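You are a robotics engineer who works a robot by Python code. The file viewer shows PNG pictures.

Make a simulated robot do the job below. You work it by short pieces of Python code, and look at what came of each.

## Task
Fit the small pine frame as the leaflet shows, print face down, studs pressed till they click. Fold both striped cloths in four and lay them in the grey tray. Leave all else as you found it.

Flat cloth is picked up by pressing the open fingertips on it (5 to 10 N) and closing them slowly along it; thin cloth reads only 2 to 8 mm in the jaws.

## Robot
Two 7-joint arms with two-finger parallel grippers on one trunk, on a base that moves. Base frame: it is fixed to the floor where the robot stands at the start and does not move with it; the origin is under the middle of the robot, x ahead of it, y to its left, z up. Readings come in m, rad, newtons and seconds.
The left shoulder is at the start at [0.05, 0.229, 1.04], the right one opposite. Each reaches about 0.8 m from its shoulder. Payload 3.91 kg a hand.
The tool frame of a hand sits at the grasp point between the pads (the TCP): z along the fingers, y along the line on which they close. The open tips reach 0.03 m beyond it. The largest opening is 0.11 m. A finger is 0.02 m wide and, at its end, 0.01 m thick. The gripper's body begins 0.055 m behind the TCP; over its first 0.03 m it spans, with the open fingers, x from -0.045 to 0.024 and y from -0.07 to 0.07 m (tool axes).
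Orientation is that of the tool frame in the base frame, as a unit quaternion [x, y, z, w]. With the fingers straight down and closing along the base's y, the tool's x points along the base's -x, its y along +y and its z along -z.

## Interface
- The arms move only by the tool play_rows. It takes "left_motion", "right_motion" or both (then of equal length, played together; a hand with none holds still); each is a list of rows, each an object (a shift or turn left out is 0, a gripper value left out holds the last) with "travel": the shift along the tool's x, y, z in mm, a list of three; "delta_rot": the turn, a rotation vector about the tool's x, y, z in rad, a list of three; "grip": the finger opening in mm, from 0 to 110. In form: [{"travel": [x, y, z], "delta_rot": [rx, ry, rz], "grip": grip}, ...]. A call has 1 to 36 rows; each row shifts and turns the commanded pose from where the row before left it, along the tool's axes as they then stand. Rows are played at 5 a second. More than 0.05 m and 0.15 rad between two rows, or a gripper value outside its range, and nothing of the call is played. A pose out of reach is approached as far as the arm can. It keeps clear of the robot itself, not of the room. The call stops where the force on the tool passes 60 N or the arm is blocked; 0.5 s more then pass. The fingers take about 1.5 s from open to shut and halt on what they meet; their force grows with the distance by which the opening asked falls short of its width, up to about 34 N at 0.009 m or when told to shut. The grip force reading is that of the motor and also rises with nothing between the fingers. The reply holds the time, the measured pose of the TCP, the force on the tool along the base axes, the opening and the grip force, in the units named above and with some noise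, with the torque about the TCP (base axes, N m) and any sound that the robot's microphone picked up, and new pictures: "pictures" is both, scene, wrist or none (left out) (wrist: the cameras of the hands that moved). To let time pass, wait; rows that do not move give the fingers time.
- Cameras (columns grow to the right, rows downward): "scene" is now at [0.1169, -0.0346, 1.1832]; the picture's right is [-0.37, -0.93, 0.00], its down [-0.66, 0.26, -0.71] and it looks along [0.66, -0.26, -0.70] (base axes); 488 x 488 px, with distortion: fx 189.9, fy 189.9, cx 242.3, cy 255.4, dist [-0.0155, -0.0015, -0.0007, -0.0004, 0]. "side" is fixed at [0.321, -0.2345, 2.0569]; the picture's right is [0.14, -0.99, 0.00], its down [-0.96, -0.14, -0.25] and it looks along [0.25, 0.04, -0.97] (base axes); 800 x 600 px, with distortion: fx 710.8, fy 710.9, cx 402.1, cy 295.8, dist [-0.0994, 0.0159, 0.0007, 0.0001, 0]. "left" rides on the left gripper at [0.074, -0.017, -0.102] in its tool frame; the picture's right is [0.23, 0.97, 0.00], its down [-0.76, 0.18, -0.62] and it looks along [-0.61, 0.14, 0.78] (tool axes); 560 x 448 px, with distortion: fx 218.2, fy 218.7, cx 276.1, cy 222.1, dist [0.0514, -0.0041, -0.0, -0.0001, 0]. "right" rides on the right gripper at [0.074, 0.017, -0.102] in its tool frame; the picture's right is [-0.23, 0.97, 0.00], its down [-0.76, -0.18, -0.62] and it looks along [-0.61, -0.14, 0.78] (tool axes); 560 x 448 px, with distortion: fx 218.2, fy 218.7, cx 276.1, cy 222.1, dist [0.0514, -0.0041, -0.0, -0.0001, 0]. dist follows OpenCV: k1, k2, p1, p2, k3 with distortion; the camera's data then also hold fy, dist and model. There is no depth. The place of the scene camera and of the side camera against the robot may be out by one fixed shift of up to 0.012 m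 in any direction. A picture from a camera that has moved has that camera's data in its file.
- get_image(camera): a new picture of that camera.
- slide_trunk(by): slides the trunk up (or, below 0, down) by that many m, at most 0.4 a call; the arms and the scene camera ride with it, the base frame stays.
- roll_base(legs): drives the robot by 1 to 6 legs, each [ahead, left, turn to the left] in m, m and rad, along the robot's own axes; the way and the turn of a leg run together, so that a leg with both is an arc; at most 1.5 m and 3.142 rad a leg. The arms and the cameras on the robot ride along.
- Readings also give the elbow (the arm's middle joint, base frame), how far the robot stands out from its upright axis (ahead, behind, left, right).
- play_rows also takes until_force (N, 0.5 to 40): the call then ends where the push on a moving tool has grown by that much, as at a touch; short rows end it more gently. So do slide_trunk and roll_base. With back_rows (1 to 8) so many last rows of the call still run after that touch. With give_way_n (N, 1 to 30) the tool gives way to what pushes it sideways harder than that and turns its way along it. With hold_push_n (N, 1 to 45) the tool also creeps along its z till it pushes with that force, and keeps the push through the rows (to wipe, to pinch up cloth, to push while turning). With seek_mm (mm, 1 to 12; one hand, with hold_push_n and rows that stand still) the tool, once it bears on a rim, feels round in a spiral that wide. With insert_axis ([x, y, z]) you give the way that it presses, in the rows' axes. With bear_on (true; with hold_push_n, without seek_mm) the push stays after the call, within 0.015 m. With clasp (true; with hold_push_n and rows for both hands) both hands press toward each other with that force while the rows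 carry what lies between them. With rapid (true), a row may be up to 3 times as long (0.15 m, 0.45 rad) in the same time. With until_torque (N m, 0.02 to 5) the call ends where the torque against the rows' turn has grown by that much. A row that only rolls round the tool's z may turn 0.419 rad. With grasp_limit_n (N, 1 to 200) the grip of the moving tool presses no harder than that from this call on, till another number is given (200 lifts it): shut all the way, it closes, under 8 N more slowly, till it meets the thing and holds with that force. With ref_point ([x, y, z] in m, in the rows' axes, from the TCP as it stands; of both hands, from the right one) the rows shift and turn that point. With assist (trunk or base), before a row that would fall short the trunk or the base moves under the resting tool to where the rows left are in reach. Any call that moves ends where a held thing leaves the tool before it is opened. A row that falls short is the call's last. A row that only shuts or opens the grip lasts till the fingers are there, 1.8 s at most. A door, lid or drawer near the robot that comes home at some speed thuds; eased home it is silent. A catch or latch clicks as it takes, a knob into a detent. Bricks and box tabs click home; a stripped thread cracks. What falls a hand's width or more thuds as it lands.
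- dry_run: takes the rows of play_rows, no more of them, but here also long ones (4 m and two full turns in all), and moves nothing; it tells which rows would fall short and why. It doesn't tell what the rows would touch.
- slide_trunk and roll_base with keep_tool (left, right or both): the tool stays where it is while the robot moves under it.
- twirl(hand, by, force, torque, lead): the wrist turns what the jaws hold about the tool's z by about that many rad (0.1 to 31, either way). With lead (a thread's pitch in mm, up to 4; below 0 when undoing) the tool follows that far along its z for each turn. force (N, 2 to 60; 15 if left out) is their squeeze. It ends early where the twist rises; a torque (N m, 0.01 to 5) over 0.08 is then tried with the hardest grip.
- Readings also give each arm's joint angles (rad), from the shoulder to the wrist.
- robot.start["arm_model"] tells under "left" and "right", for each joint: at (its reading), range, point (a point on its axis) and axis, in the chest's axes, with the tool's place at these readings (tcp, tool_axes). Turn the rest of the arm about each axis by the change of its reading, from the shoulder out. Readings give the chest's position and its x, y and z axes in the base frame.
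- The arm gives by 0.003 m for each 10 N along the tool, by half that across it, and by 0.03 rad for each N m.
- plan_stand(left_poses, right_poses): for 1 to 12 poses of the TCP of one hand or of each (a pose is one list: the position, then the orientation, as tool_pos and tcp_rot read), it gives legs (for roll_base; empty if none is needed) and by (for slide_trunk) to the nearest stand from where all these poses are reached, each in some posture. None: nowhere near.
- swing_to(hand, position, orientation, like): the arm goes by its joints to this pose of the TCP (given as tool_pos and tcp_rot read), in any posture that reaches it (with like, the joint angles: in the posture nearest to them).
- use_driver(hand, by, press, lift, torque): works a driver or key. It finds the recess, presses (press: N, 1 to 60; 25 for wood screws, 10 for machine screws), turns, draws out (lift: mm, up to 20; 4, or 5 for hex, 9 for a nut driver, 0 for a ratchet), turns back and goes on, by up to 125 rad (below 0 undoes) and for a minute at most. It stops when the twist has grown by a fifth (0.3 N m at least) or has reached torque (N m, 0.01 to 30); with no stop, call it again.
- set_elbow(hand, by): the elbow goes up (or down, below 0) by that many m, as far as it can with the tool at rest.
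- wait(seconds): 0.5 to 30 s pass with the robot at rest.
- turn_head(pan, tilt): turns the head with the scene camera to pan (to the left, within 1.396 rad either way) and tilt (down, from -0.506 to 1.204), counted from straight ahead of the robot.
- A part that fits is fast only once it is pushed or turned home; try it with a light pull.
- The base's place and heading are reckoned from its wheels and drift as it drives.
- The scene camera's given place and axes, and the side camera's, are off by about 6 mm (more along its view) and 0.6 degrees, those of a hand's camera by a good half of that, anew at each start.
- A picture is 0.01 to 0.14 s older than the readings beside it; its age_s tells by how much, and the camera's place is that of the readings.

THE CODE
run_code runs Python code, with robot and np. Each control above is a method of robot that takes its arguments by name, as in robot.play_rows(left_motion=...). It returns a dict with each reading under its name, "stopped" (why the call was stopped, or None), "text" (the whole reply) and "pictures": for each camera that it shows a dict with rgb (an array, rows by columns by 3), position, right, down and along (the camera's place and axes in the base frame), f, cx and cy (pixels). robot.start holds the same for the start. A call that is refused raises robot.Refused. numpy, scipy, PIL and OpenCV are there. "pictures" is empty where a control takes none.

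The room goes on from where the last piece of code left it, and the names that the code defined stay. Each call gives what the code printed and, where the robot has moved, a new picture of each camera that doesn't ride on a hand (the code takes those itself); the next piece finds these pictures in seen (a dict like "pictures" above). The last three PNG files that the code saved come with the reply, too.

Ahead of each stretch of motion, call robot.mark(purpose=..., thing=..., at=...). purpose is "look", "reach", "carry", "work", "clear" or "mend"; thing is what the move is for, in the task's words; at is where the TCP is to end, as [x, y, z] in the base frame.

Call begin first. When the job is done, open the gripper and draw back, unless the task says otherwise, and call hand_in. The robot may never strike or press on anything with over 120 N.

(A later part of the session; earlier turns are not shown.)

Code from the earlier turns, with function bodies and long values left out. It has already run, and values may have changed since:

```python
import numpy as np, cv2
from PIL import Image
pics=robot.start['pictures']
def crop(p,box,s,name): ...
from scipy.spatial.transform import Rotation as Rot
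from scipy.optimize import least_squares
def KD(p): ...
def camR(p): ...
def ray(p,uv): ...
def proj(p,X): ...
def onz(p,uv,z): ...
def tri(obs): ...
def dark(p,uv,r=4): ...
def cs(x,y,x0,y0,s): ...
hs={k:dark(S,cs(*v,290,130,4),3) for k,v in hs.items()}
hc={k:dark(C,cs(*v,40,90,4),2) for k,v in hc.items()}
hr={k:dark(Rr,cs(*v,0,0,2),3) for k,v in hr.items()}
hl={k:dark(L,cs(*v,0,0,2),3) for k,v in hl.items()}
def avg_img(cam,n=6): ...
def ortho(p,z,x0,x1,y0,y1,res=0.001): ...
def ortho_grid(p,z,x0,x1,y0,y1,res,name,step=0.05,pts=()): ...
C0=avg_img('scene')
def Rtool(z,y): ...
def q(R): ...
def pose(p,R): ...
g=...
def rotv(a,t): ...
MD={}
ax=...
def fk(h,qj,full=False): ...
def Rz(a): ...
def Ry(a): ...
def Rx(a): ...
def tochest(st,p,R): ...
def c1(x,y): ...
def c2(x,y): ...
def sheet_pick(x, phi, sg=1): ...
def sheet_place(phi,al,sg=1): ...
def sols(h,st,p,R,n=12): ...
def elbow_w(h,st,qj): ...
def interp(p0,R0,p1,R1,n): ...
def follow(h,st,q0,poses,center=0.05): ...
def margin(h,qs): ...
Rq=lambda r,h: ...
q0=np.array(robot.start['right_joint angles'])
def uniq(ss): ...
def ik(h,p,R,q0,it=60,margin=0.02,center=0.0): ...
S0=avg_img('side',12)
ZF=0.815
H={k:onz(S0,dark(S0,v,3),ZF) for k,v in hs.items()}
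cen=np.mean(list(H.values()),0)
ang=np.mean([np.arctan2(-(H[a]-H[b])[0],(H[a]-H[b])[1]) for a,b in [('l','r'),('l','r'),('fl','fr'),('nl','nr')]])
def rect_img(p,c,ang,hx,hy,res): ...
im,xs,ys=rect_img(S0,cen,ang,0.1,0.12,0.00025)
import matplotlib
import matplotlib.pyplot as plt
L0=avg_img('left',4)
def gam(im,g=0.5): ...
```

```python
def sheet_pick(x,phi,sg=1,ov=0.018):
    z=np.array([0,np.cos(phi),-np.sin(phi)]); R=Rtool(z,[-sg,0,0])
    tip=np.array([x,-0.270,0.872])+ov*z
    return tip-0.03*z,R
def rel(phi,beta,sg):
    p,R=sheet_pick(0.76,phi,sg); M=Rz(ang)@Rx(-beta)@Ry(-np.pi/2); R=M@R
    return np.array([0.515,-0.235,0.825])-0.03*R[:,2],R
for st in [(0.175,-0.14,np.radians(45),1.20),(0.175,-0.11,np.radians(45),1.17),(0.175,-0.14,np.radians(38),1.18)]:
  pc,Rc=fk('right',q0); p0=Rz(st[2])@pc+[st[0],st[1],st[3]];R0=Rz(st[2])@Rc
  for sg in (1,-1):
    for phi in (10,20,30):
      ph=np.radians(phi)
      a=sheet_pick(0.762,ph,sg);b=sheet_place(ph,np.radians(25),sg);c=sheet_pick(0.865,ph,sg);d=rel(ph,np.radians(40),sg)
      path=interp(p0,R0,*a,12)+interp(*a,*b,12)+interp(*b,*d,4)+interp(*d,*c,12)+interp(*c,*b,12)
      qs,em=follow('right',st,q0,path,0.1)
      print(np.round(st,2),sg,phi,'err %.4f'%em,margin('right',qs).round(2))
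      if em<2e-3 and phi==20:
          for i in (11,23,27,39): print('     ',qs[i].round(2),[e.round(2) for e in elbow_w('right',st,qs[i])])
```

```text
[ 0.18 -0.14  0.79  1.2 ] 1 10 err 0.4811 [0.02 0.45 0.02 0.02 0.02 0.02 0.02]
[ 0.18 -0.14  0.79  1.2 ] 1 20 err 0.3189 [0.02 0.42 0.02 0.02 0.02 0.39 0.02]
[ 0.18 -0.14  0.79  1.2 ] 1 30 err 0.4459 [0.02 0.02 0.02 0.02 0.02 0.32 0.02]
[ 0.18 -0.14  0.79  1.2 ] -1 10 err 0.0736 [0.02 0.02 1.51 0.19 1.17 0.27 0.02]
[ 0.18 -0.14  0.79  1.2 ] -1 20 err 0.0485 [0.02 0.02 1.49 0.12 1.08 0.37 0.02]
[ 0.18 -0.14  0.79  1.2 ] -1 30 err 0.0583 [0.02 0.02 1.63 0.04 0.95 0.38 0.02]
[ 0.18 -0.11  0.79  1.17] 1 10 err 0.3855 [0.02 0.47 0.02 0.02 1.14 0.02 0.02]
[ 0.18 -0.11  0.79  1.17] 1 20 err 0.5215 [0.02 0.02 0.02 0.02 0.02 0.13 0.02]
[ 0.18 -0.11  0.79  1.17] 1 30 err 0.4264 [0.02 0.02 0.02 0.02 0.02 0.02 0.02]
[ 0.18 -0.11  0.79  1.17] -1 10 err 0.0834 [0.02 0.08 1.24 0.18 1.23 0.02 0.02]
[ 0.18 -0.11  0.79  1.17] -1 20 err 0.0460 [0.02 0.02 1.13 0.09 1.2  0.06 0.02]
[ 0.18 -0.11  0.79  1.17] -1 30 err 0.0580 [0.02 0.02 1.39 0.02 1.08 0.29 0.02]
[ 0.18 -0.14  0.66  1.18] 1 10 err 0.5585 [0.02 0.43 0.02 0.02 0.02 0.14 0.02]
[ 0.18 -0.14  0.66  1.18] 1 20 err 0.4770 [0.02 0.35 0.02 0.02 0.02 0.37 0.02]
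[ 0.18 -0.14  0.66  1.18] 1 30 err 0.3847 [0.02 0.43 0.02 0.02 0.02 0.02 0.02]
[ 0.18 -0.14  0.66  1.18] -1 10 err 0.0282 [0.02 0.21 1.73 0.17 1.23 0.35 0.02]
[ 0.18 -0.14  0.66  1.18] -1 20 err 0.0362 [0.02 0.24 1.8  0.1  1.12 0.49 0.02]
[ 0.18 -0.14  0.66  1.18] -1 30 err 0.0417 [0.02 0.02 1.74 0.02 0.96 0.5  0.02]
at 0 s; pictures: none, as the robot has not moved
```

```python
for st in [(0.175,-0.14,np.radians(45),1.20),(0.175,-0.09,np.radians(35),1.17),(0.175,-0.06,np.radians(35),1.12)]:
  print('STAND',np.round(st,2))
  for sg in (1,-1):
    for phi in (20,):
      ph=np.radians(phi)
      a=sheet_pick(0.762,ph,sg);b=sheet_place(ph,np.radians(25),sg);c=sheet_pick(0.865,ph,sg);d=rel(ph,np.radians(40),sg)
      for m,qb in uniq(sols('right',st,*b,n=25))[:5]:
          q1,e1=follow('right',st,qb,interp(*b,*d,4),0.1); q2,e2=follow('right',st,qb,interp(*b,*a,12)+interp(*a,*c,4),0.1)
          print(sg,phi,'%.2f'%m,qb.round(2),elbow_w('right',st,qb)[0].round(2),'rel %.3f %.2f'%(e1,margin('right',q1).min()),'pick %.3f %.2f'%(e2,margin('right',q2).min()),q2[11].round(2))
```

```text
STAND [ 0.18 -0.14  0.79  1.2 ]
1 20 0.24 [-0.37  1.64 -1.35  2.28 -1.76 -1.09  0.69] [ 0.6  -0.48  1.2 ] rel 0.000 0.22 pick 0.135 0.02 [-1.13  2.08 -0.61  1.66 -1.79 -1.42  2.98]
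1 20 0.24 [ 0.08  1.64 -1.78  2.28  1.36  1.06 -2.45] [ 0.59 -0.49  1.2 ] rel 0.000 0.22 pick 0.000 0.27 [-0.05  1.6  -1.06  1.32  0.51  1.16  0.58]
1 20 0.24 [ 2.52  1.49  2.03  2.28  1.39  1.11 -2.46] [ 0.6  -0.48  1.2 ] rel 0.000 0.22 pick 0.036 0.02 [2.77 1.53 2.39 1.32 0.54 1.17 0.57]
1 20 0.24 [ 2.48  1.49  2.07  2.28 -1.75 -1.11  0.68] [ 0.6  -0.48  1.2 ] rel 0.000 0.22 pick 0.132 0.02 [ 1.67  1.02  2.55  1.48 -1.84 -1.59  2.98]
1 20 0.17 [-0.98 -0.22  0.77  2.28 -1.42  1.18 -0.18] [ 0.16 -0.4   1.02] rel 0.000 0.16 pick 0.000 0.23 [-0.46  0.74  0.67  1.32 -1.05  1.41  1.48]
-1 20 0.24 [-0.4   1.64 -1.32  2.28  1.38  1.09  0.69] [ 0.6  -0.48  1.2 ] rel 0.000 0.22 pick 0.135 0.02 [-1.13  2.08 -0.61  1.66  1.36  1.42  2.98]
-1 20 0.24 [-0.39  1.64 -1.33  2.28 -1.76 -1.09 -2.45] [ 0.6  -0.48  1.2 ] rel 0.000 0.22 pick 0.000 0.04 [-0.38  1.61 -0.74  1.32 -2.6  -1.17  0.57]
-1 20 0.17 [-0.97 -0.24  0.78  2.28  1.71 -1.19 -0.18] [ 0.16 -0.4   1.02] rel 0.000 0.16 pick 0.000 0.23 [-0.35  0.64  0.77  1.32  1.93 -1.53  1.54]
-1 20 0.06 [-1.06 -0.14  0.7   2.28 -1.36  1.06  2.94] [ 0.17 -0.43  1.04] rel 0.000 0.02 pick 0.135 0.02 [-1.13  2.08 -0.61  1.66  1.36  1.42  2.98]
STAND [ 0.18 -0.09  0.61  1.17]
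1 20 0.21 [-0.21  1.82 -1.39  2.31  1.22  0.95 -2.25] [ 0.53 -0.49  1.22] rel 0.000 0.19 pick 0.000 0.25 [-0.06  1.5  -0.68  1.25  0.08  1.17  0.92]
1 20 0.21 [ 0.53  1.84 -2.01  2.31  1.07  0.78 -2.15] [ 0.49 -0.52  1.22] rel 0.000 0.19 pick 0.000 0.25 [ 0.05  1.51 -0.81  1.25  0.1   1.17  0.91]
1 20 0.21 [-0.89 -0.07  0.84  2.31 -1.41  1.32 -0.04] [ 0.15 -0.38  0.96] rel 0.000 0.19 pick 0.000 0.25 [-0.3   0.95  0.38  1.25 -0.9   1.4   1.46]
1 20 0.21 [ 2.53  1.29  2.09  2.31  1.29  1.06 -2.29] [ 0.56 -0.47  1.22] rel 0.000 0.19 pick 0.085 0.02 [2.95 1.6  2.55 1.29 0.15 1.14 0.87]
1 20 0.21 [ 2.53  1.29  2.09  2.31 -1.86 -1.06  0.85] [ 0.56 -0.47  1.22] rel 0.000 0.19 pick 0.146 0.02 [ 1.74  0.89  2.55  1.45 -1.83 -1.58  2.98]
-1 20 0.21 [-0.33  1.82 -1.29  2.31 -1.91 -0.98 -2.26] [ 0.54 -0.48  1.22] rel 0.000 0.19 pick 0.057 0.02 [-1.13  1.81  0.    1.26 -2.57 -1.26  0.63]
-1 20 0.21 [ 0.    1.81 -1.57  2.31  1.18  0.91  0.91] [ 0.52 -0.5   1.22] rel 0.000 0.19 pick 0.153 0.02 [-1.13  2.29 -0.62  1.67  1.38  1.47  2.98]
-1 20 0.21 [-0.86 -0.1   0.86  2.31  1.71 -1.36 -0.03] [ 0.15 -0.37  0.96] rel 0.000 0.19 pick 0.000 0.25 [-0.19  0.81  0.53  1.25  2.01 -1.55  1.55]
-1 20 0.21 [ 2.53  1.29  2.09  2.31 -1.86 -1.06 -2.29] [ 0.56 -0.47  1.22] rel 0.000 0.19 pick 0.000 0.03 [ 1.6   0.69  2.48  1.25 -1.55 -1.88  0.31]
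STAND [ 0.18 -0.06  0.61  1.12]
1 20 0.14 [-0.36  2.04 -1.38  2.37 -2.   -1.17  0.97] [ 0.55 -0.43  1.23] rel 0.000 0.13 pick 0.158 0.02 [-1.13  2.37 -0.82  1.66 -1.76 -1.71  2.98]
1 20 0.14 [ 0.26  2.05 -1.82  2.37  0.95  0.91 -2.  ] [ 0.48 -0.47  1.24] rel 0.000 0.13 pick 0.000 0.19 [-0.11  1.69 -0.76  1.29  0.27  1.27  0.85]
1 20 0.14 [ 1.07  2.3  -2.27  2.37  0.29  0.6  -1.38] [ 0.34 -0.52  1.2 ] rel 0.000 0.13 pick 0.000 0.19 [ 0.06  1.68 -0.89  1.29  0.23  1.26  0.88]
1 20 0.14 [-0.86 -0.06  1.06  2.37 -1.29  1.47  0.09] [ 0.16 -0.35  0.91] rel 0.000 0.13 pick 0.000 0.19 [-0.42  1.02  0.56  1.29 -0.85  1.47  1.53]
1 20 0.14 [ 2.45  1.05  1.97  2.37  1.23  1.32 -2.23] [ 0.58 -0.39  1.22] rel 0.000 0.13 pick 0.000 0.03 [1.98 0.91 2.51 1.29 1.19 1.7  0.39]
-1 20 0.14 [-0.31  2.04 -1.42  2.37  1.13  1.14  0.99] [ 0.54 -0.43  1.24] rel 0.000 0.13 pick 0.158 0.02 [-1.13  2.37 -0.82  1.66  1.38  1.71  2.98]
-1 20 0.14 [-0.21  2.03 -1.49  2.37 -2.04 -1.1  -2.13] [ 0.53 -0.44  1.24] rel 0.000 0.13 pick 0.053 0.02 [-0.79  1.93 -0.47  1.29 -2.43 -1.4   0.59]
-1 20 0.14 [-0.81 -0.09  1.1   2.37  1.82 -1.53  0.1 ] [ 0.16 -0.34  0.9 ] rel 0.000 0.13 pick 0.000 0.19 [-0.27  0.89  0.65  1.29  2.08 -1.6   1.62]
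-1 20 0.14 [2.42 1.05 1.99 2.37 1.23 1.33 0.9 ] [ 0.59 -0.39  1.22] rel 0.000 0.13 pick 0.204 0.02 [1.74 0.63 2.26 1.59 1.55 1.99 2.98]
-1 20 0.14 [ 2.48  1.06  1.95  2.37 -1.92 -1.3  -2.23] [ 0.58 -0.4   1.22] rel 0.000 0.13 pick 0.000 0.02 [ 1.88  0.82  2.44  1.29 -1.81 -1.8   0.35]
at 0 s; pictures: none, as the robot has not moved
```

```python
ST={'r':robot.start}
def keep(r):
    if 'right_tool_pos' in r: ST['r']=r
    return r
def cur(h):
    r=ST['r']; return np.array(r[h+'_tool_pos'],float),Rq(r,h)
def joints(h): return np.array(ST['r'][h+'_joint angles'])
def stand():
    r=ST['r']; c=r['chest position']; a=np.array(r['chest axes']); return (c[0],c[1],np.arctan2(a[0][1],a[0][0]),c[2])
def show(r,h=None):
    print('t %.1f stopped: %s'%(r['time'],r['stopped']))
    for k in ([h] if h else ['left','right']):
        print(' ',k,'pos',np.array(r[k+'_tool_pos']),'z',Rq(r,k)[:,2].round(3),'F',r[k+'_force'],'T',r[k+'_ft_torque'],'w',r[k+'_grip_width'],'gf',r[k+'_finger_force'],'q',np.round(r[k+'_joint angles'],2))
    known=('time','left_','right_','trunk','robot x','stands','chest','head')
    for l in r['text'].split('\n'):
        if l and not l.startswith(known): print('  >',l)
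def leg_to(x,y,th):
    bx,by,b=ST['r']['robot x, y, heading']; d=(Rz(-b)@[x-bx,y-by,0])[:2]; t=th-b
    if abs(t)<1e-3: return [float(d[0]),float(d[1]),0.0]
    V=np.array([[np.sin(t),-(1-np.cos(t))],[1-np.cos(t),np.sin(t)]])/t
    a=np.linalg.solve(V,d); return [float(a[0]),float(a[1]),float(t)]
robot.mark(purpose='reach',thing='glass pane in the rack',at=[0.76,-0.28,0.88])
r=keep(robot.slide_trunk(by=0.145)); show(r)
lg=leg_to(0.17,-0.14,np.radians(45)); print(lg)
r=keep(robot.roll_base(legs=[lg])); print(r['text'])
```

```text
t 2.3 stopped: None
  left pos [0.3489 0.0644 1.145 ] z [-0.002 -0.004 -1.   ] F [0.6, -0.4, 0.3] T [0.06, 0.08, 0.0] w 0.11 gf 0.0 q [ 1.94  0.5  -1.47  1.96 -1.16  1.7  -1.62]
  right pos [ 0.3696 -0.2721  1.1897] z [ 0.002 -0.006 -1.   ] F [0.1, 0.2, -0.1] T [-0.03, 0.02, 0.01] w 0.11 gf 0.0 q [-0.31  2.3   0.64  1.95 -0.86  1.51 -2.43]
[0.10992154046433948, -0.19605914463847524, 0.7863981633974483]
time: 4.9
left_tool_pos: [0.3709, 0.1599, 1.1457]
left_tcp_rot: [-0.388, 0.921, -0.002, 0.0]
left_force: [0.4, 0.0, 0.5]
left_ft_torque: [0.01, 0.04, 0.0]
left_grip_width: 0.11
left_finger_force: 0.0
left_joint angles: [1.941, 0.497, -1.466, 1.962, -1.159, 1.696, -1.623]
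left_elbow: [0.1358, 0.343, 1.2891]
right_tool_pos: [0.6233, -0.0631, 1.1904]
right_tcp_rot: [-0.379, 0.925, -0.003, 0.002]
right_force: [-0.1, -0.1, -0.7]
right_ft_torque: [0.01, -0.01, 0.01]
right_grip_width: 0.11
right_finger_force: 0.1
right_joint angles: [-0.309, 2.295, 0.644, 1.946, -0.86, 1.515, -2.431]
right_elbow: [0.5829, -0.36, 1.385]
trunk travel left (down, up): [-0.405, 0.098]
robot x, y, heading: [0.1712, -0.1305, 0.788]
stands out: [0.42, 0.3, 0.42, 0.53]
chest position: [0.1697, -0.1322, 1.1856]
chest axes: [[0.7066, 0.7076, 0.0003], [-0.7076, 0.7066, 0.0], [-0.0002, -0.0002, 1.0]]
head pan, tilt: [-0.377, 0.782]
at 5 s; pictures: scene, side
```

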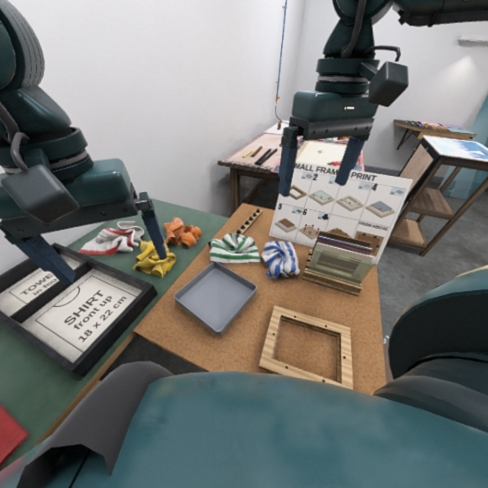

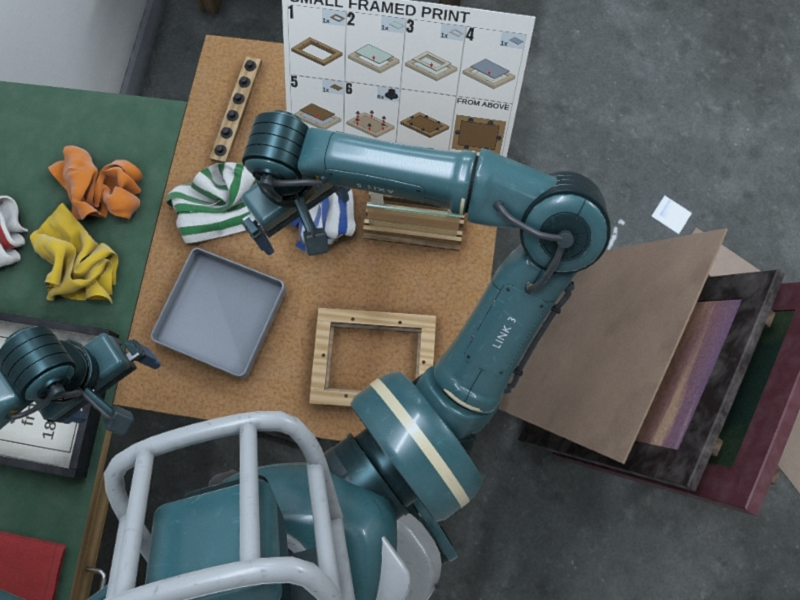

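```python
def snap(cam,n=4):
    p=avg_img(cam,n)
    if cam in('left','right'):
        p['tool']=cur(cam)
    return p
R1=snap('right');L1=snap('left');C1=snap('scene');S1=snap('side')
crop(R1,(0,0,560,330),2.4,'a.png');crop(L1,(0,0,560,330),2.4,'b.png');crop(C1,(160,150,420,400),4.5,'c.png')
```

```text
at 5 s; pictures: a.png, b.png, c.png
```

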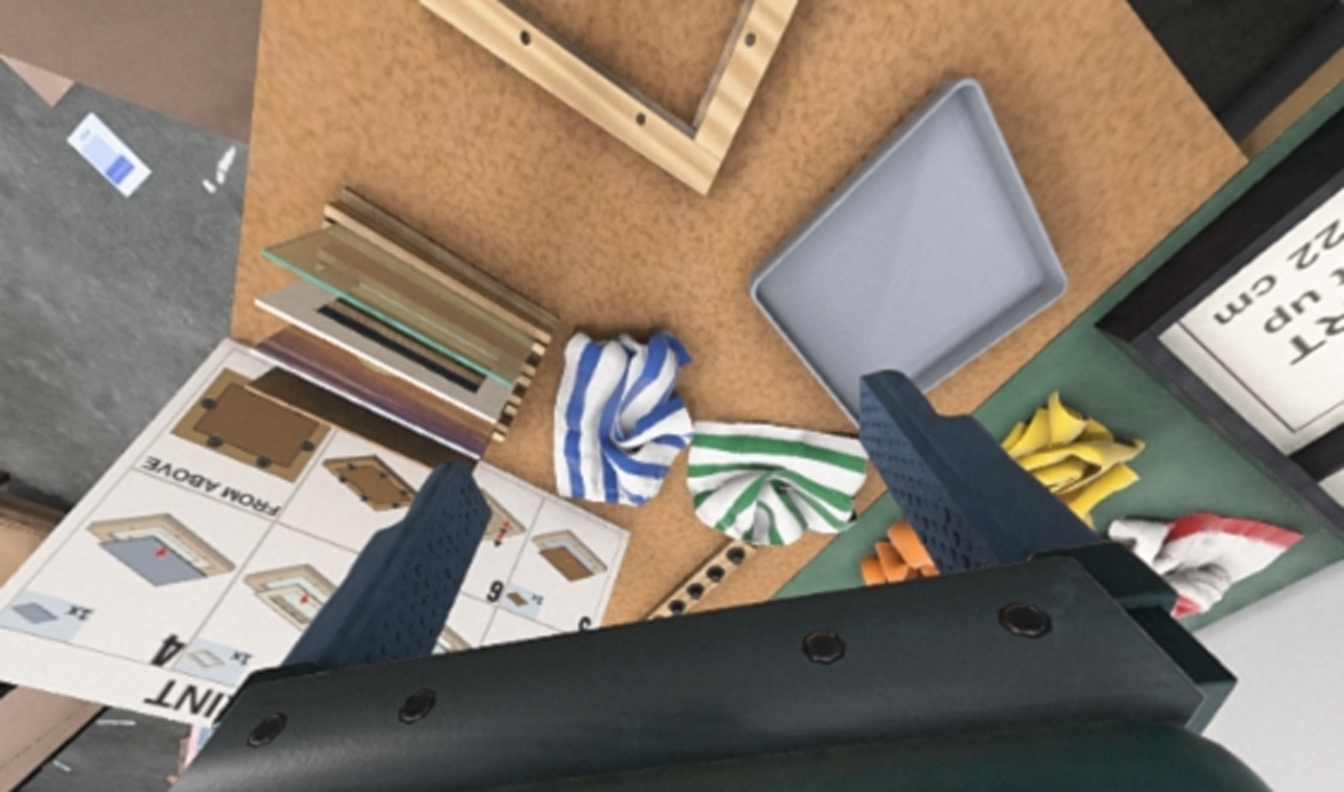

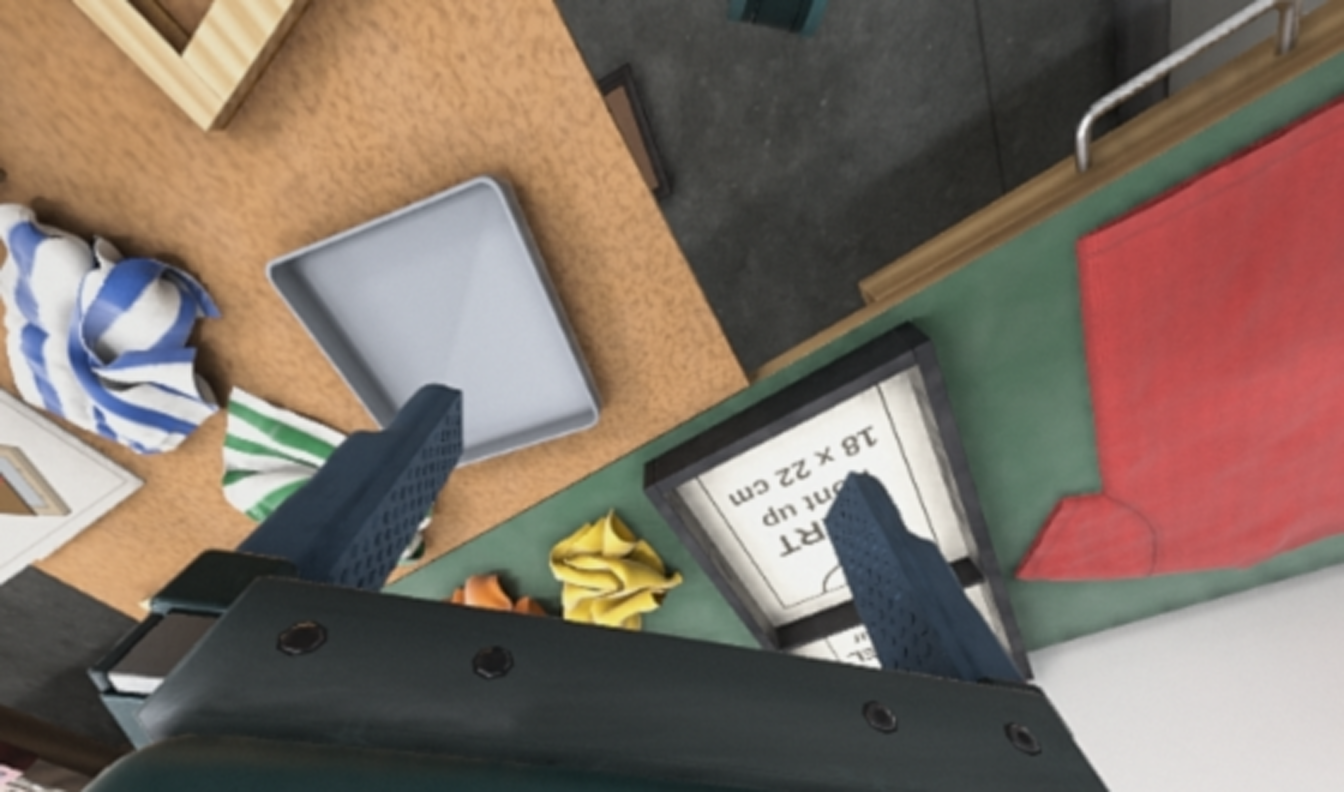

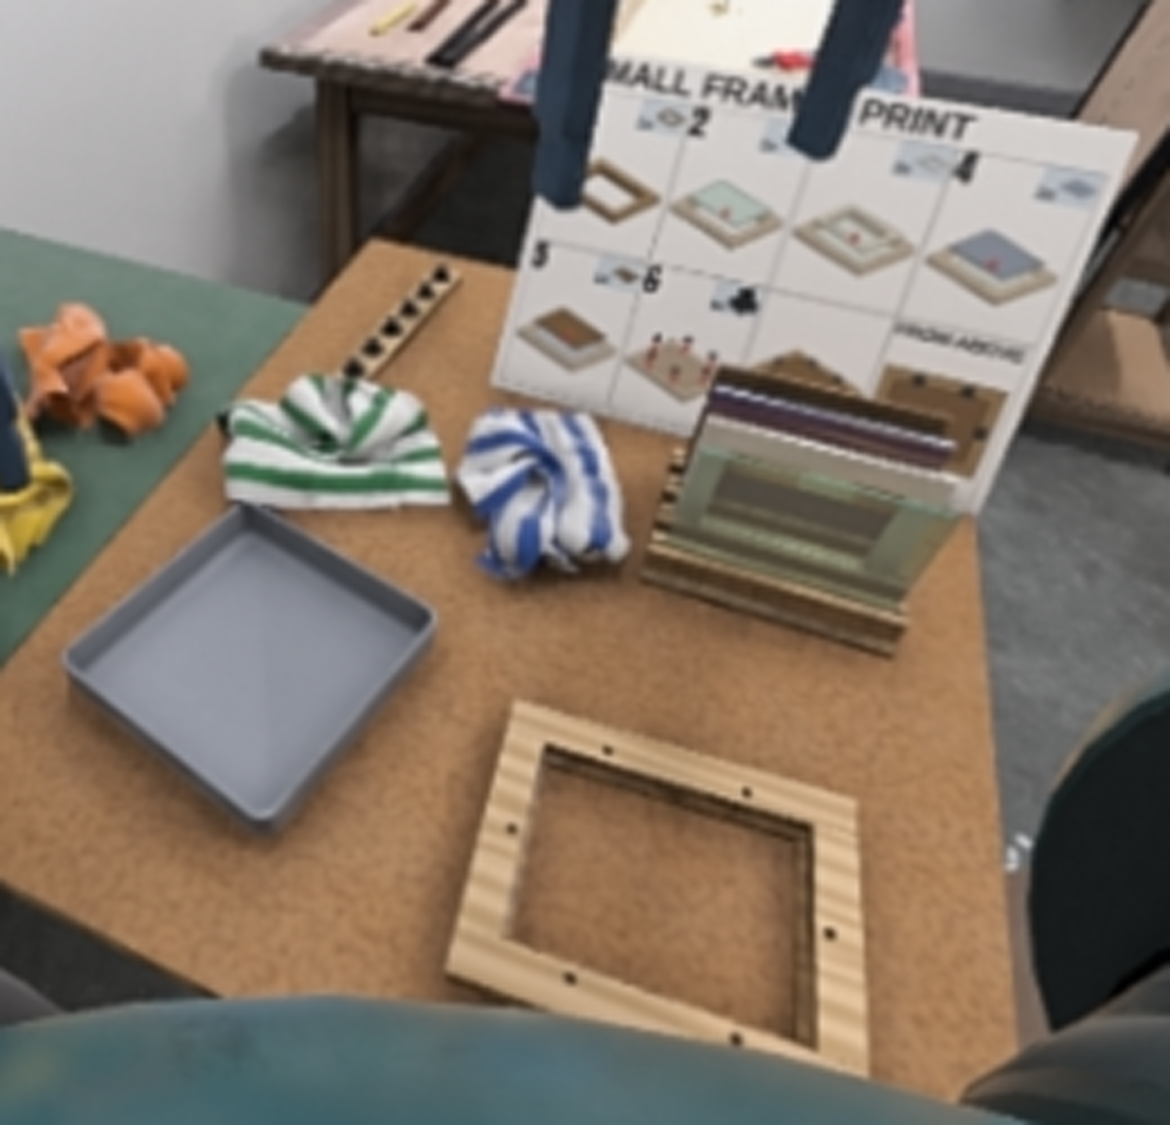

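```python
R0=pics['right']
def a24(x,y): return cs(x,y,0,0,2.4)
def c45(x,y): return cs(x,y,160,150,4.5)
IM={'S0':(S0,'side',None),'C0':(C0,'scene',0),'R0':(R0,'right',0),'L0':(L0,'left',0),'R1':(R1,'right',1),'L1':(L1,'left',1),'C1':(C1,'scene',1)}
OB=[]
def ob(n,i,uv,s=0.7): OB.append((n,i,np.array(uv,float),s))
for k in hs: ob('h'+k,'S0',dark(S0,hs[k],3),.25); ob('h'+k,'C0',dark(C0,hc[k],2),.35)
for k in hr: ob('h'+k,'R0',hr[k],.35)
for k in hl: ob('h'+k,'L0',dark(L0,hl[k],3),.35)
for k,v in {'fr':(525,37),'fl':(641,119),'l':(750,39)}.items(): ob('h'+k,'R1',dark(R1,a24(*v),4),.35)
for k,v in {'fl':(608,750),'fr':(747,792),'l':(512,829),'r':(829,934),'nl':(570,978),'nr':(737,1040)}.items(): ob('h'+k,'C1',dark(C1,c45(*v),2),.35)
for n,a,b,c,d in [('gL',(150,578),(212,345),(511,388),(697,452)),('gR',(998,684),(862,237),(262,251),(958,513)),('mL',(175,418),(182,288),(497,425),(706,419)),('mR',(1018,518),(808,186),(254,302),(966,483)),('pL',(205,238),(152,232),(484,460),(714,388)),('pR',(1038,340),(750,148),(250,348),(957,444)),('bL',(230,97),(133,190),None,(719,367)),('bR',(1055,188),(810,103),(245,385),None),('rfL',(115,885),(275,858),(559,321),(641,580)),('rfR',(985,995),(925,728),(346,186),(892,656))]:
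    ob(n,'S0',c1(*a),.5)
    if n!='bR': ob(n,'C0',c2(*b),.8)
    if c: ob(n,'R1',a24(*c),.7)
    if d: ob(n,'C1',c45(*d),.8)
ob('ffl','S0',cs(113,712,290,130,4),.5);ob('ffl','R1',a24(707,195));ob('ffl','C1',c45(515,701));ob('ffl','L1',a24(207,131));ob('ffl','C0',cs(581,580,40,90,4));ob('ffl','L0',cs(380,495,0,0,2))
ob('lbl','S0',cs(556,346,130,40,3.5));ob('lbl','R1',a24(630,531));ob('lbl','C1',c45(491,386));ob('lbl','L1',a24(144,483))
ob('tnl','R1',a24(1247,161));ob('tnl','L1',a24(749,383));ob('tnl','C0',cs(55,787,0,0,2.2));ob('tnl','L0',cs(849,341,0,0,2))
ob('tnr','R0',cs(455,238,0,0,2));ob('tnr','C0',cs(1092,700,40,90,4))
ob('tfl','S0',(206,35));ob('tfl','C1',c45(372,239))
ob('ltr','S0',cs(1194,73,270,0,4.5));ob('ltr','C1',c45(1139,132));ob('ltr','C0',cs(748,61,40,90,4))
ob('gc2','S0',cs(526,623,130,40,3.5));ob('gc2','L1',a24(233,386));ob('gc2','C1',c45(450,502))
def adj(p,d,post=None):
    p=dict(p);R=camR(p);pos=np.array(p['position'])+R@d[:3];R=R@Rot.from_rotvec(d[3:]).as_matrix()
    if post is not None:
        M=Rz(post[2]);pos=M@pos+[post[0],post[1],0];R=M@R
    p['position']=pos;p['right'],p['down'],p['along']=R.T; return p
def fproj(p,X):
    K,D=KD(p);Xc=(np.atleast_2d(X)-p['position'])@np.array([p['right'],p['down'],p['along']]).T
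    x=Xc[:,0]/Xc[:,2];y=Xc[:,1]/Xc[:,2];r2=x*x+y*y;k=1+D[0]*r2+D[1]*r2*r2
    return np.stack([K[0,0]*(x*k+2*D[2]*x*y+D[3]*(r2+2*x*x))+K[0,2],K[1,1]*(y*k+D[2]*(r2+2*y*y)+2*D[3]*x*y)+K[1,2]],1)
def BA(refstand,verbose=True,extra=None):
    names=sorted({o[0] for o in OB}); names=[n for n in names if sum(o[0]==n for o in OB)>1]
    X0=np.array([tri([(IM[i][0],uv) for m,i,uv,s in OB if m==n])[0] for n in names])
    cams=['side','scene','right','left'];ims=list(IM);sts=sorted({v[2] for v in IM.values() if v[2] is not None})
    sig=[np.r_[[.006]*3,[.01]*3]]*2+[np.r_[[.002]*3,[.005]*3]]*2
    sig+= [np.r_[[.002]*3,[.003]*3] if IM[i][1] in('left','right') else np.r_[[.0005]*3,[.001]*3] for i in ims]
    sig=np.concatenate(sig+[[.006,.006,.01] if s!=refstand else [1e-6]*3 for s in sts]); n0=len(sig)
    def unpack(v):
        d=v[:n0]*sig; cm={c:d[6*k:6*k+6] for k,c in enumerate(cams)}
        o=24+6*len(ims); sd={s:d[o+3*k:o+3*k+3] for k,s in enumerate(sts)}
        P={i:adj(IM[i][0],cm[IM[i][1]]+d[24+6*k:30+6*k],sd.get(IM[i][2])) for k,i in enumerate(ims)}
        return cm,sd,P,dict(zip(names,X0+v[n0:].reshape(-1,3)*0.005))
    grp={i:[o for o in OB if o[1]==i and o[0] in names] for i in ims}
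    def res(v):
        cm,sd,P,X=unpack(v); r=[v[:n0]]
        for i in ims:
            if grp[i]: r.append(((fproj(P[i],np.array([X[o[0]] for o in grp[i]]))-np.array([o[2] for o in grp[i]]))/np.array([[o[3]] for o in grp[i]])).ravel())
        hz=np.array([X[n][2] for n in names if n[0]=='h' or n=='ffl']); r.append((hz-hz.mean())/0.0005)
        hz=np.array([X[n][2] for n in names if n in('tnl','tnr','tfl','rfL','rfR')]); r.append((hz-hz.mean())/0.001)
        if extra: r.append(extra(cm,sd,P,X))
        return np.concatenate(r)
    s=least_squares(res,np.zeros(n0+X0.size),loss='soft_l1',f_scale=2)
    cm,sd,P,X=unpack(s.x)
    if verbose:
        for c in cm: print(c,cm[c]*1000)
        print(sd)
        for n in names: print(n,X[n],[(i,float(np.linalg.norm(fproj(P[i],X[n])[0]-uv).round(1))) for m,i,uv,s in OB if m==n])
    return cm,sd,P,X
cm,sd,P,X=BA(1)
```

```text
side [ 0.8025  4.9575  0.866  -0.4601  1.7767 -0.3159]
scene [ 0.7568  9.0984 10.2783 -0.4436  6.2398 -2.3998]
right [ 0.2609  1.5914 -0.5342 -2.1479  9.6225 -3.5001]
left [-0.2975 -0.4324 -0.424   2.1528 -2.5188  9.7064]
{0: array([-0.003 , -0.0004, -0.005 ]), 1: array([0., 0., 0.])}
bL [ 0.8559 -0.1131  0.923 ] [('S0', 0.0), ('C0', 0.4), ('C1', 0.6)]
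bR [ 0.8589 -0.274   0.9235] [('S0', 0.4), ('R1', 0.8)]
ffl [ 0.5886 -0.046   0.8115] [('S0', 0.0), ('R1', 0.4), ('C1', 0.3), ('L1', 0.1), ('C0', 0.9), ('L0', 0.1)]
gL [ 0.7564 -0.1131  0.9204] [('S0', 0.2), ('C0', 0.3), ('R1', 0.6), ('C1', 0.8)]
gR [ 0.7562 -0.2745  0.9235] [('S0', 0.3), ('C0', 0.4), ('R1', 0.7), ('C1', 1.2)]
gc2 [0.754  0.0578 0.7958] [('S0', 0.1), ('L1', 0.2), ('C1', 0.6)]
hfl [ 0.577  -0.111   0.8112] [('S0', 0.2), ('C0', 2.6), ('R1', 0.1), ('C1', 0.2)]
hfr [ 0.5831 -0.1957  0.811 ] [('S0', 0.2), ('C0', 2.7), ('R0', 0.2), ('R1', 0.2), ('C1', 0.2)]
hl [ 0.505  -0.0696  0.8118] [('S0', 0.1), ('C0', 0.5), ('R0', 0.1), ('R1', 0.2), ('C1', 0.1)]
hnl [ 0.4403 -0.1209  0.8117] [('S0', 0.2), ('C0', 0.6), ('R0', 0.0), ('L0', 0.0), ('C1', 0.1)]
hnr [ 0.4463 -0.2054  0.8117] [('S0', 0.1), ('C0', 1.0), ('R0', 0.1), ('L0', 0.1), ('C1', 0.2)]
hr [ 0.5182 -0.2467  0.8113] [('S0', 0.1), ('C0', 2.5), ('R0', 0.2), ('L0', 0.1), ('C1', 0.2)]
lbl [0.918  0.0728 0.7967] [('S0', 0.4), ('R1', 0.1), ('C1', 0.2), ('L1', 0.3)]
ltr [ 1.069  -0.3504  1.0612] [('S0', 0.2), ('C1', 0.1), ('C0', 0.6)]
mL [ 0.7886 -0.1125  0.9229] [('S0', 0.4), ('C0', 0.1), ('R1', 1.2), ('C1', 0.3)]
mR [ 0.7897 -0.2746  0.9254] [('S0', 0.0), ('C0', 0.5), ('R1', 0.3), ('C1', 1.4)]
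pL [ 0.8261 -0.1119  0.9227] [('S0', 0.6), ('C0', 0.4), ('R1', 1.6), ('C1', 0.4)]
pR [ 0.8267 -0.274   0.9242] [('S0', 0.2), ('C0', 1.0), ('R1', 0.8), ('C1', 0.4)]
rfL [ 0.7378 -0.1031  0.7938] [('S0', 0.7), ('C0', 0.9), ('R1', 1.1), ('C1', 0.7)]
rfR [ 0.7385 -0.2851  0.7939] [('S0', 0.1), ('C0', 0.9), ('R1', 0.4), ('C1', 0.8)]
tfl [1.1305 0.2888 0.7935] [('S0', 0.1), ('C1', 0.3)]
tnl [0.3652 0.2933 0.7927] [('R1', 0.5), ('L1', 0.3), ('C0', 0.5), ('L0', 0.2)]
tnr [ 0.362  -0.3455  0.7933] [('R0', 0.2), ('C0', 0.4)]
at 5 s; pictures: none, as the robot has not moved
```

```python
ZT=0.7935;ZF=0.8115
from scipy.ndimage import gaussian_filter1d
def dense(ws,blend=0.0):
    # ws: list of (p,R); returns dense P,Q with rounded corners; metric: 1 rad = 0.3 m
    P=[np.array(ws[0][0],float)];Q=[Rot.from_matrix(ws[0][1]).as_quat()];idx=[0]
    for (p0,R0),(p1,R1) in zip(ws[:-1],ws[1:]):
        p0=np.array(p0,float);p1=np.array(p1,float)
        a=Rot.from_matrix(R1@R0.T).magnitude(); n=max(1,int(max(np.linalg.norm(p1-p0),0.3*a)/0.001))
        for p,R in interp(p0,R0,p1,R1,n):
            qq=Rot.from_matrix(R).as_quat(); P.append(p);Q.append(qq if qq@Q[-1]>0 else -qq)
        idx.append(len(P)-1)
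    P=np.array(P);Q=np.array(Q)
    if blend>0 and len(ws)>2:
        s=blend*1000;k=min(int(4*s)+1,len(P)-1)
        def sm(A):
            B=np.vstack([2*A[0]-A[k:0:-1],A,2*A[-1]-A[-2:-k-2:-1]]); return gaussian_filter1d(B,s,axis=0,mode='nearest')[k:-k]
        P2=sm(P);Q2=sm(Q);P2[0]=P[0];P2[-1]=P[-1];Q2[0]=Q[0];Q2[-1]=Q[-1];P,Q=P2,Q2
    return P,Q/np.linalg.norm(Q,axis=1)[:,None],idx
def plan(ws,v=0.2,w=0.62,blend=0.012,n=None,grips=None,g0=None):
    P,Q,idx=dense(ws,blend); Rs=Rot.from_quat(Q)
    vv=np.full(len(P)-1,0.0); v=[v]*(len(ws)-1) if np.isscalar(v) else v
    for k in range(len(ws)-1): vv[idx[k]:idx[k+1]]=v[k]
    dt=np.maximum(np.linalg.norm(np.diff(P,axis=0),axis=1)/vv,(Rs[1:]*Rs[:-1].inv()).magnitude()/w)+1e-9
    T=np.r_[0,np.cumsum(dt)]; ramp=min(0.35,T[-1]); tot=T[-1]+ramp
    N=n or max(1,int(np.ceil(tot/0.2))); t=np.linspace(0,tot,N+1)[1:]
    s=np.where(t<ramp,t*t/(2*ramp),np.where(t>tot-ramp,T[-1]-(tot-t)**2/(2*ramp),t-ramp/2))
    u=np.interp(s,T,np.arange(len(P)))
    Pi=np.stack([np.interp(u,np.arange(len(P)),P[:,j]) for j in range(3)],1); Qi=np.stack([np.interp(u,np.arange(len(P)),Q[:,j]) for j in range(4)],1)
    G=[None]*N
    if grips is not None: G=np.interp(u,idx,[g0]+list(grips))
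    return [(p,Rot.from_quat(qq).as_matrix(),g) for p,qq,g in zip(Pi,Qi,G)]
def torows(p0,R0,poses):
    rows=[]
    for p,R,g in poses:
        row={'travel':[float(a) for a in R0.T@(p-p0)*1000],'delta_rot':[float(a) for a in Rot.from_matrix(R0.T@R).as_rotvec()]}
        if g is not None: row['grip']=float(np.clip(g,0,110))
        rows.append(row);p0,R0=p,R
    return rows
GR={'left':110,'right':110}
def mkrows(h,ws,grips=None,**k):
    p0,R0=cur(h); return torows(p0,R0,plan([(p0,R0)]+list(ws),grips=grips,g0=GR[h],**k))
def play(h,rows,quiet=False,**k):
    for i in range(0,len(rows),36):
        r=keep(robot.play_rows(**{h+'_motion':rows[i:i+36]},**k))
        for row in rows[i:i+36]:
            if 'grip' in row: GR[h]=row['grip']
        if r['stopped']: break
    if not quiet: show(r,h)
    return r
def dry(h,rows):
    for i in range(0,1):
        print(len(rows),'rows:',robot.dry_run(**{h+'_motion':rows[:36]})['text'])
PH=np.radians(20)
Rpick=Rtool([0,np.cos(PH),-np.sin(PH)],[1,0,0])
def pick_pose(x,ov=0.016,ye=-0.2745,zc=0.866):
    z=Rpick[:,2]; return np.array([x,ye,zc])+(ov-0.03)*z,Rpick
pp,_=pick_pose(0.756); pre=pp-0.05*Rpick[:,2]; print(pp,pre)
p0,R0=cur('right')
mid=interp(p0,R0,pre+[0,-0.02,0.03],Rpick,10)[6]; mid=(np.array([0.70,-0.31,1.02]),mid[1])
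rows=mkrows('right',[mid,(pre,Rpick)],grips=[50,26],blend=0.04)
dry('right',rows)
ps=plan([(p0,R0),mid,(pre,Rpick)],blend=0.04)
qs,e=follow('right',stand(),joints('right'),[(a,b) for a,b,c in ps],0.05);print(e,qs[::4].round(2),qs[-1])
print(np.array([a for a,b,c in ps])[::2].round(3))
```

```text
[ 0.756  -0.2877  0.8708] [ 0.756  -0.3346  0.8879]
22 rows: every row is in reach
7.183949565324434e-06 [[-0.33  2.25  0.67  1.95 -0.88  1.54 -2.4 ]
 [-0.12  1.84  0.41  2.   -0.92  1.61 -2.18]
 [-0.3   1.25  0.78  1.93 -1.1   1.92 -1.89]
 [-0.67  1.03  1.08  1.77 -1.05  1.85 -1.85]
 [-0.7   0.89  1.    1.53 -1.01  1.73 -1.79]
 [-0.58  0.8   0.82  1.26 -0.98  1.55 -1.71]] [-0.5682  0.7948  0.8093  1.2394 -0.9718  1.5393 -1.6997]
[[ 0.625 -0.068  1.187]
 [ 0.635 -0.1    1.165]
 [ 0.646 -0.135  1.141]
 [ 0.656 -0.17   1.117]
 [ 0.667 -0.205  1.093]
 [ 0.678 -0.239  1.069]
 [ 0.689 -0.274  1.045]
 [ 0.701 -0.304  1.017]
 [ 0.718 -0.318  0.977]
 [ 0.736 -0.326  0.934]
 [ 0.753 -0.333  0.894]]
at 5 s; pictures: scene, side
```

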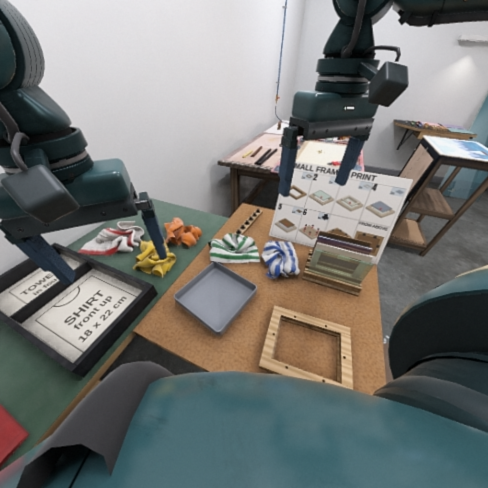

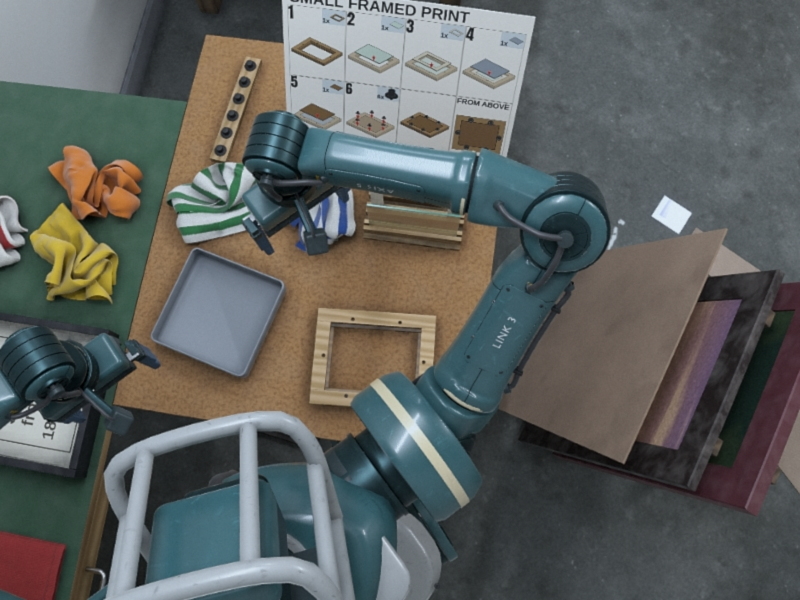

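```python
robot.mark(purpose='reach',thing='glass pane',at=[float(a) for a in pp])
r=play('right',rows); print(stand(),r['right_elbow'])
R2=snap('right')
def overlay(p,pts,box,s,name,lines=(),g=1.0):
    x0,y0,x1,y1=box
    c=cv2.resize(np.ascontiguousarray(gam(p['rgb'],g)[y0:y1,x0:x1]),None,fx=s,fy=s,interpolation=cv2.INTER_CUBIC)
    f=lambda uv:(int(round((uv[0]-x0+.5)*s-.5)),int(round((uv[1]-y0+.5)*s-.5)))
    for Xp in pts: cv2.drawMarker(c,f(proj(p,Xp)[0]),(255,0,0),cv2.MARKER_CROSS,9,1)
    for a,b in lines:
        uv=proj(p,np.linspace(a,b,14))
        for k in range(0,13,2): cv2.line(c,f(uv[k]),f(uv[k+1]),(255,0,255),1,cv2.LINE_AA)
    Image.fromarray(c).save(name)
def tips(h,w=None):
    p,R=cur(h); w=ST['r'][h+'_grip_width'] if w is None else w
    return [p+R@[sx*0.01,sy*(w/2+t),0.03] for sx in(1,-1) for sy in(1,-1) for t in (0,0.01)]
R2a=adj(R2,cm['right'])
overlay(R2a,[X[k] for k in('gL','gR','mL','mR','pL','pR','bL','bR','rfR')]+tips('right'),(140,0,440,280),4,'a.png',g=0.7)
```

```text
t 9.8 stopped: None
  right pos [ 0.7565 -0.3339  0.8878] z [-0.002  0.94  -0.341] F [1.1, 0.4, -0.2] T [0.0, 0.04, 0.15] w 0.0268 gf 0.1 q [-0.59  0.81  0.79  1.24 -0.94  1.52 -1.71]
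  > right joints allow a turn about the tool's z of: [5.061, -1.396]
(0.1701, -0.1322, np.float64(0.786388122061469), 1.1855) [0.4619, -0.4961, 1.008]
at 10 s; pictures: scene, side, a.png
```

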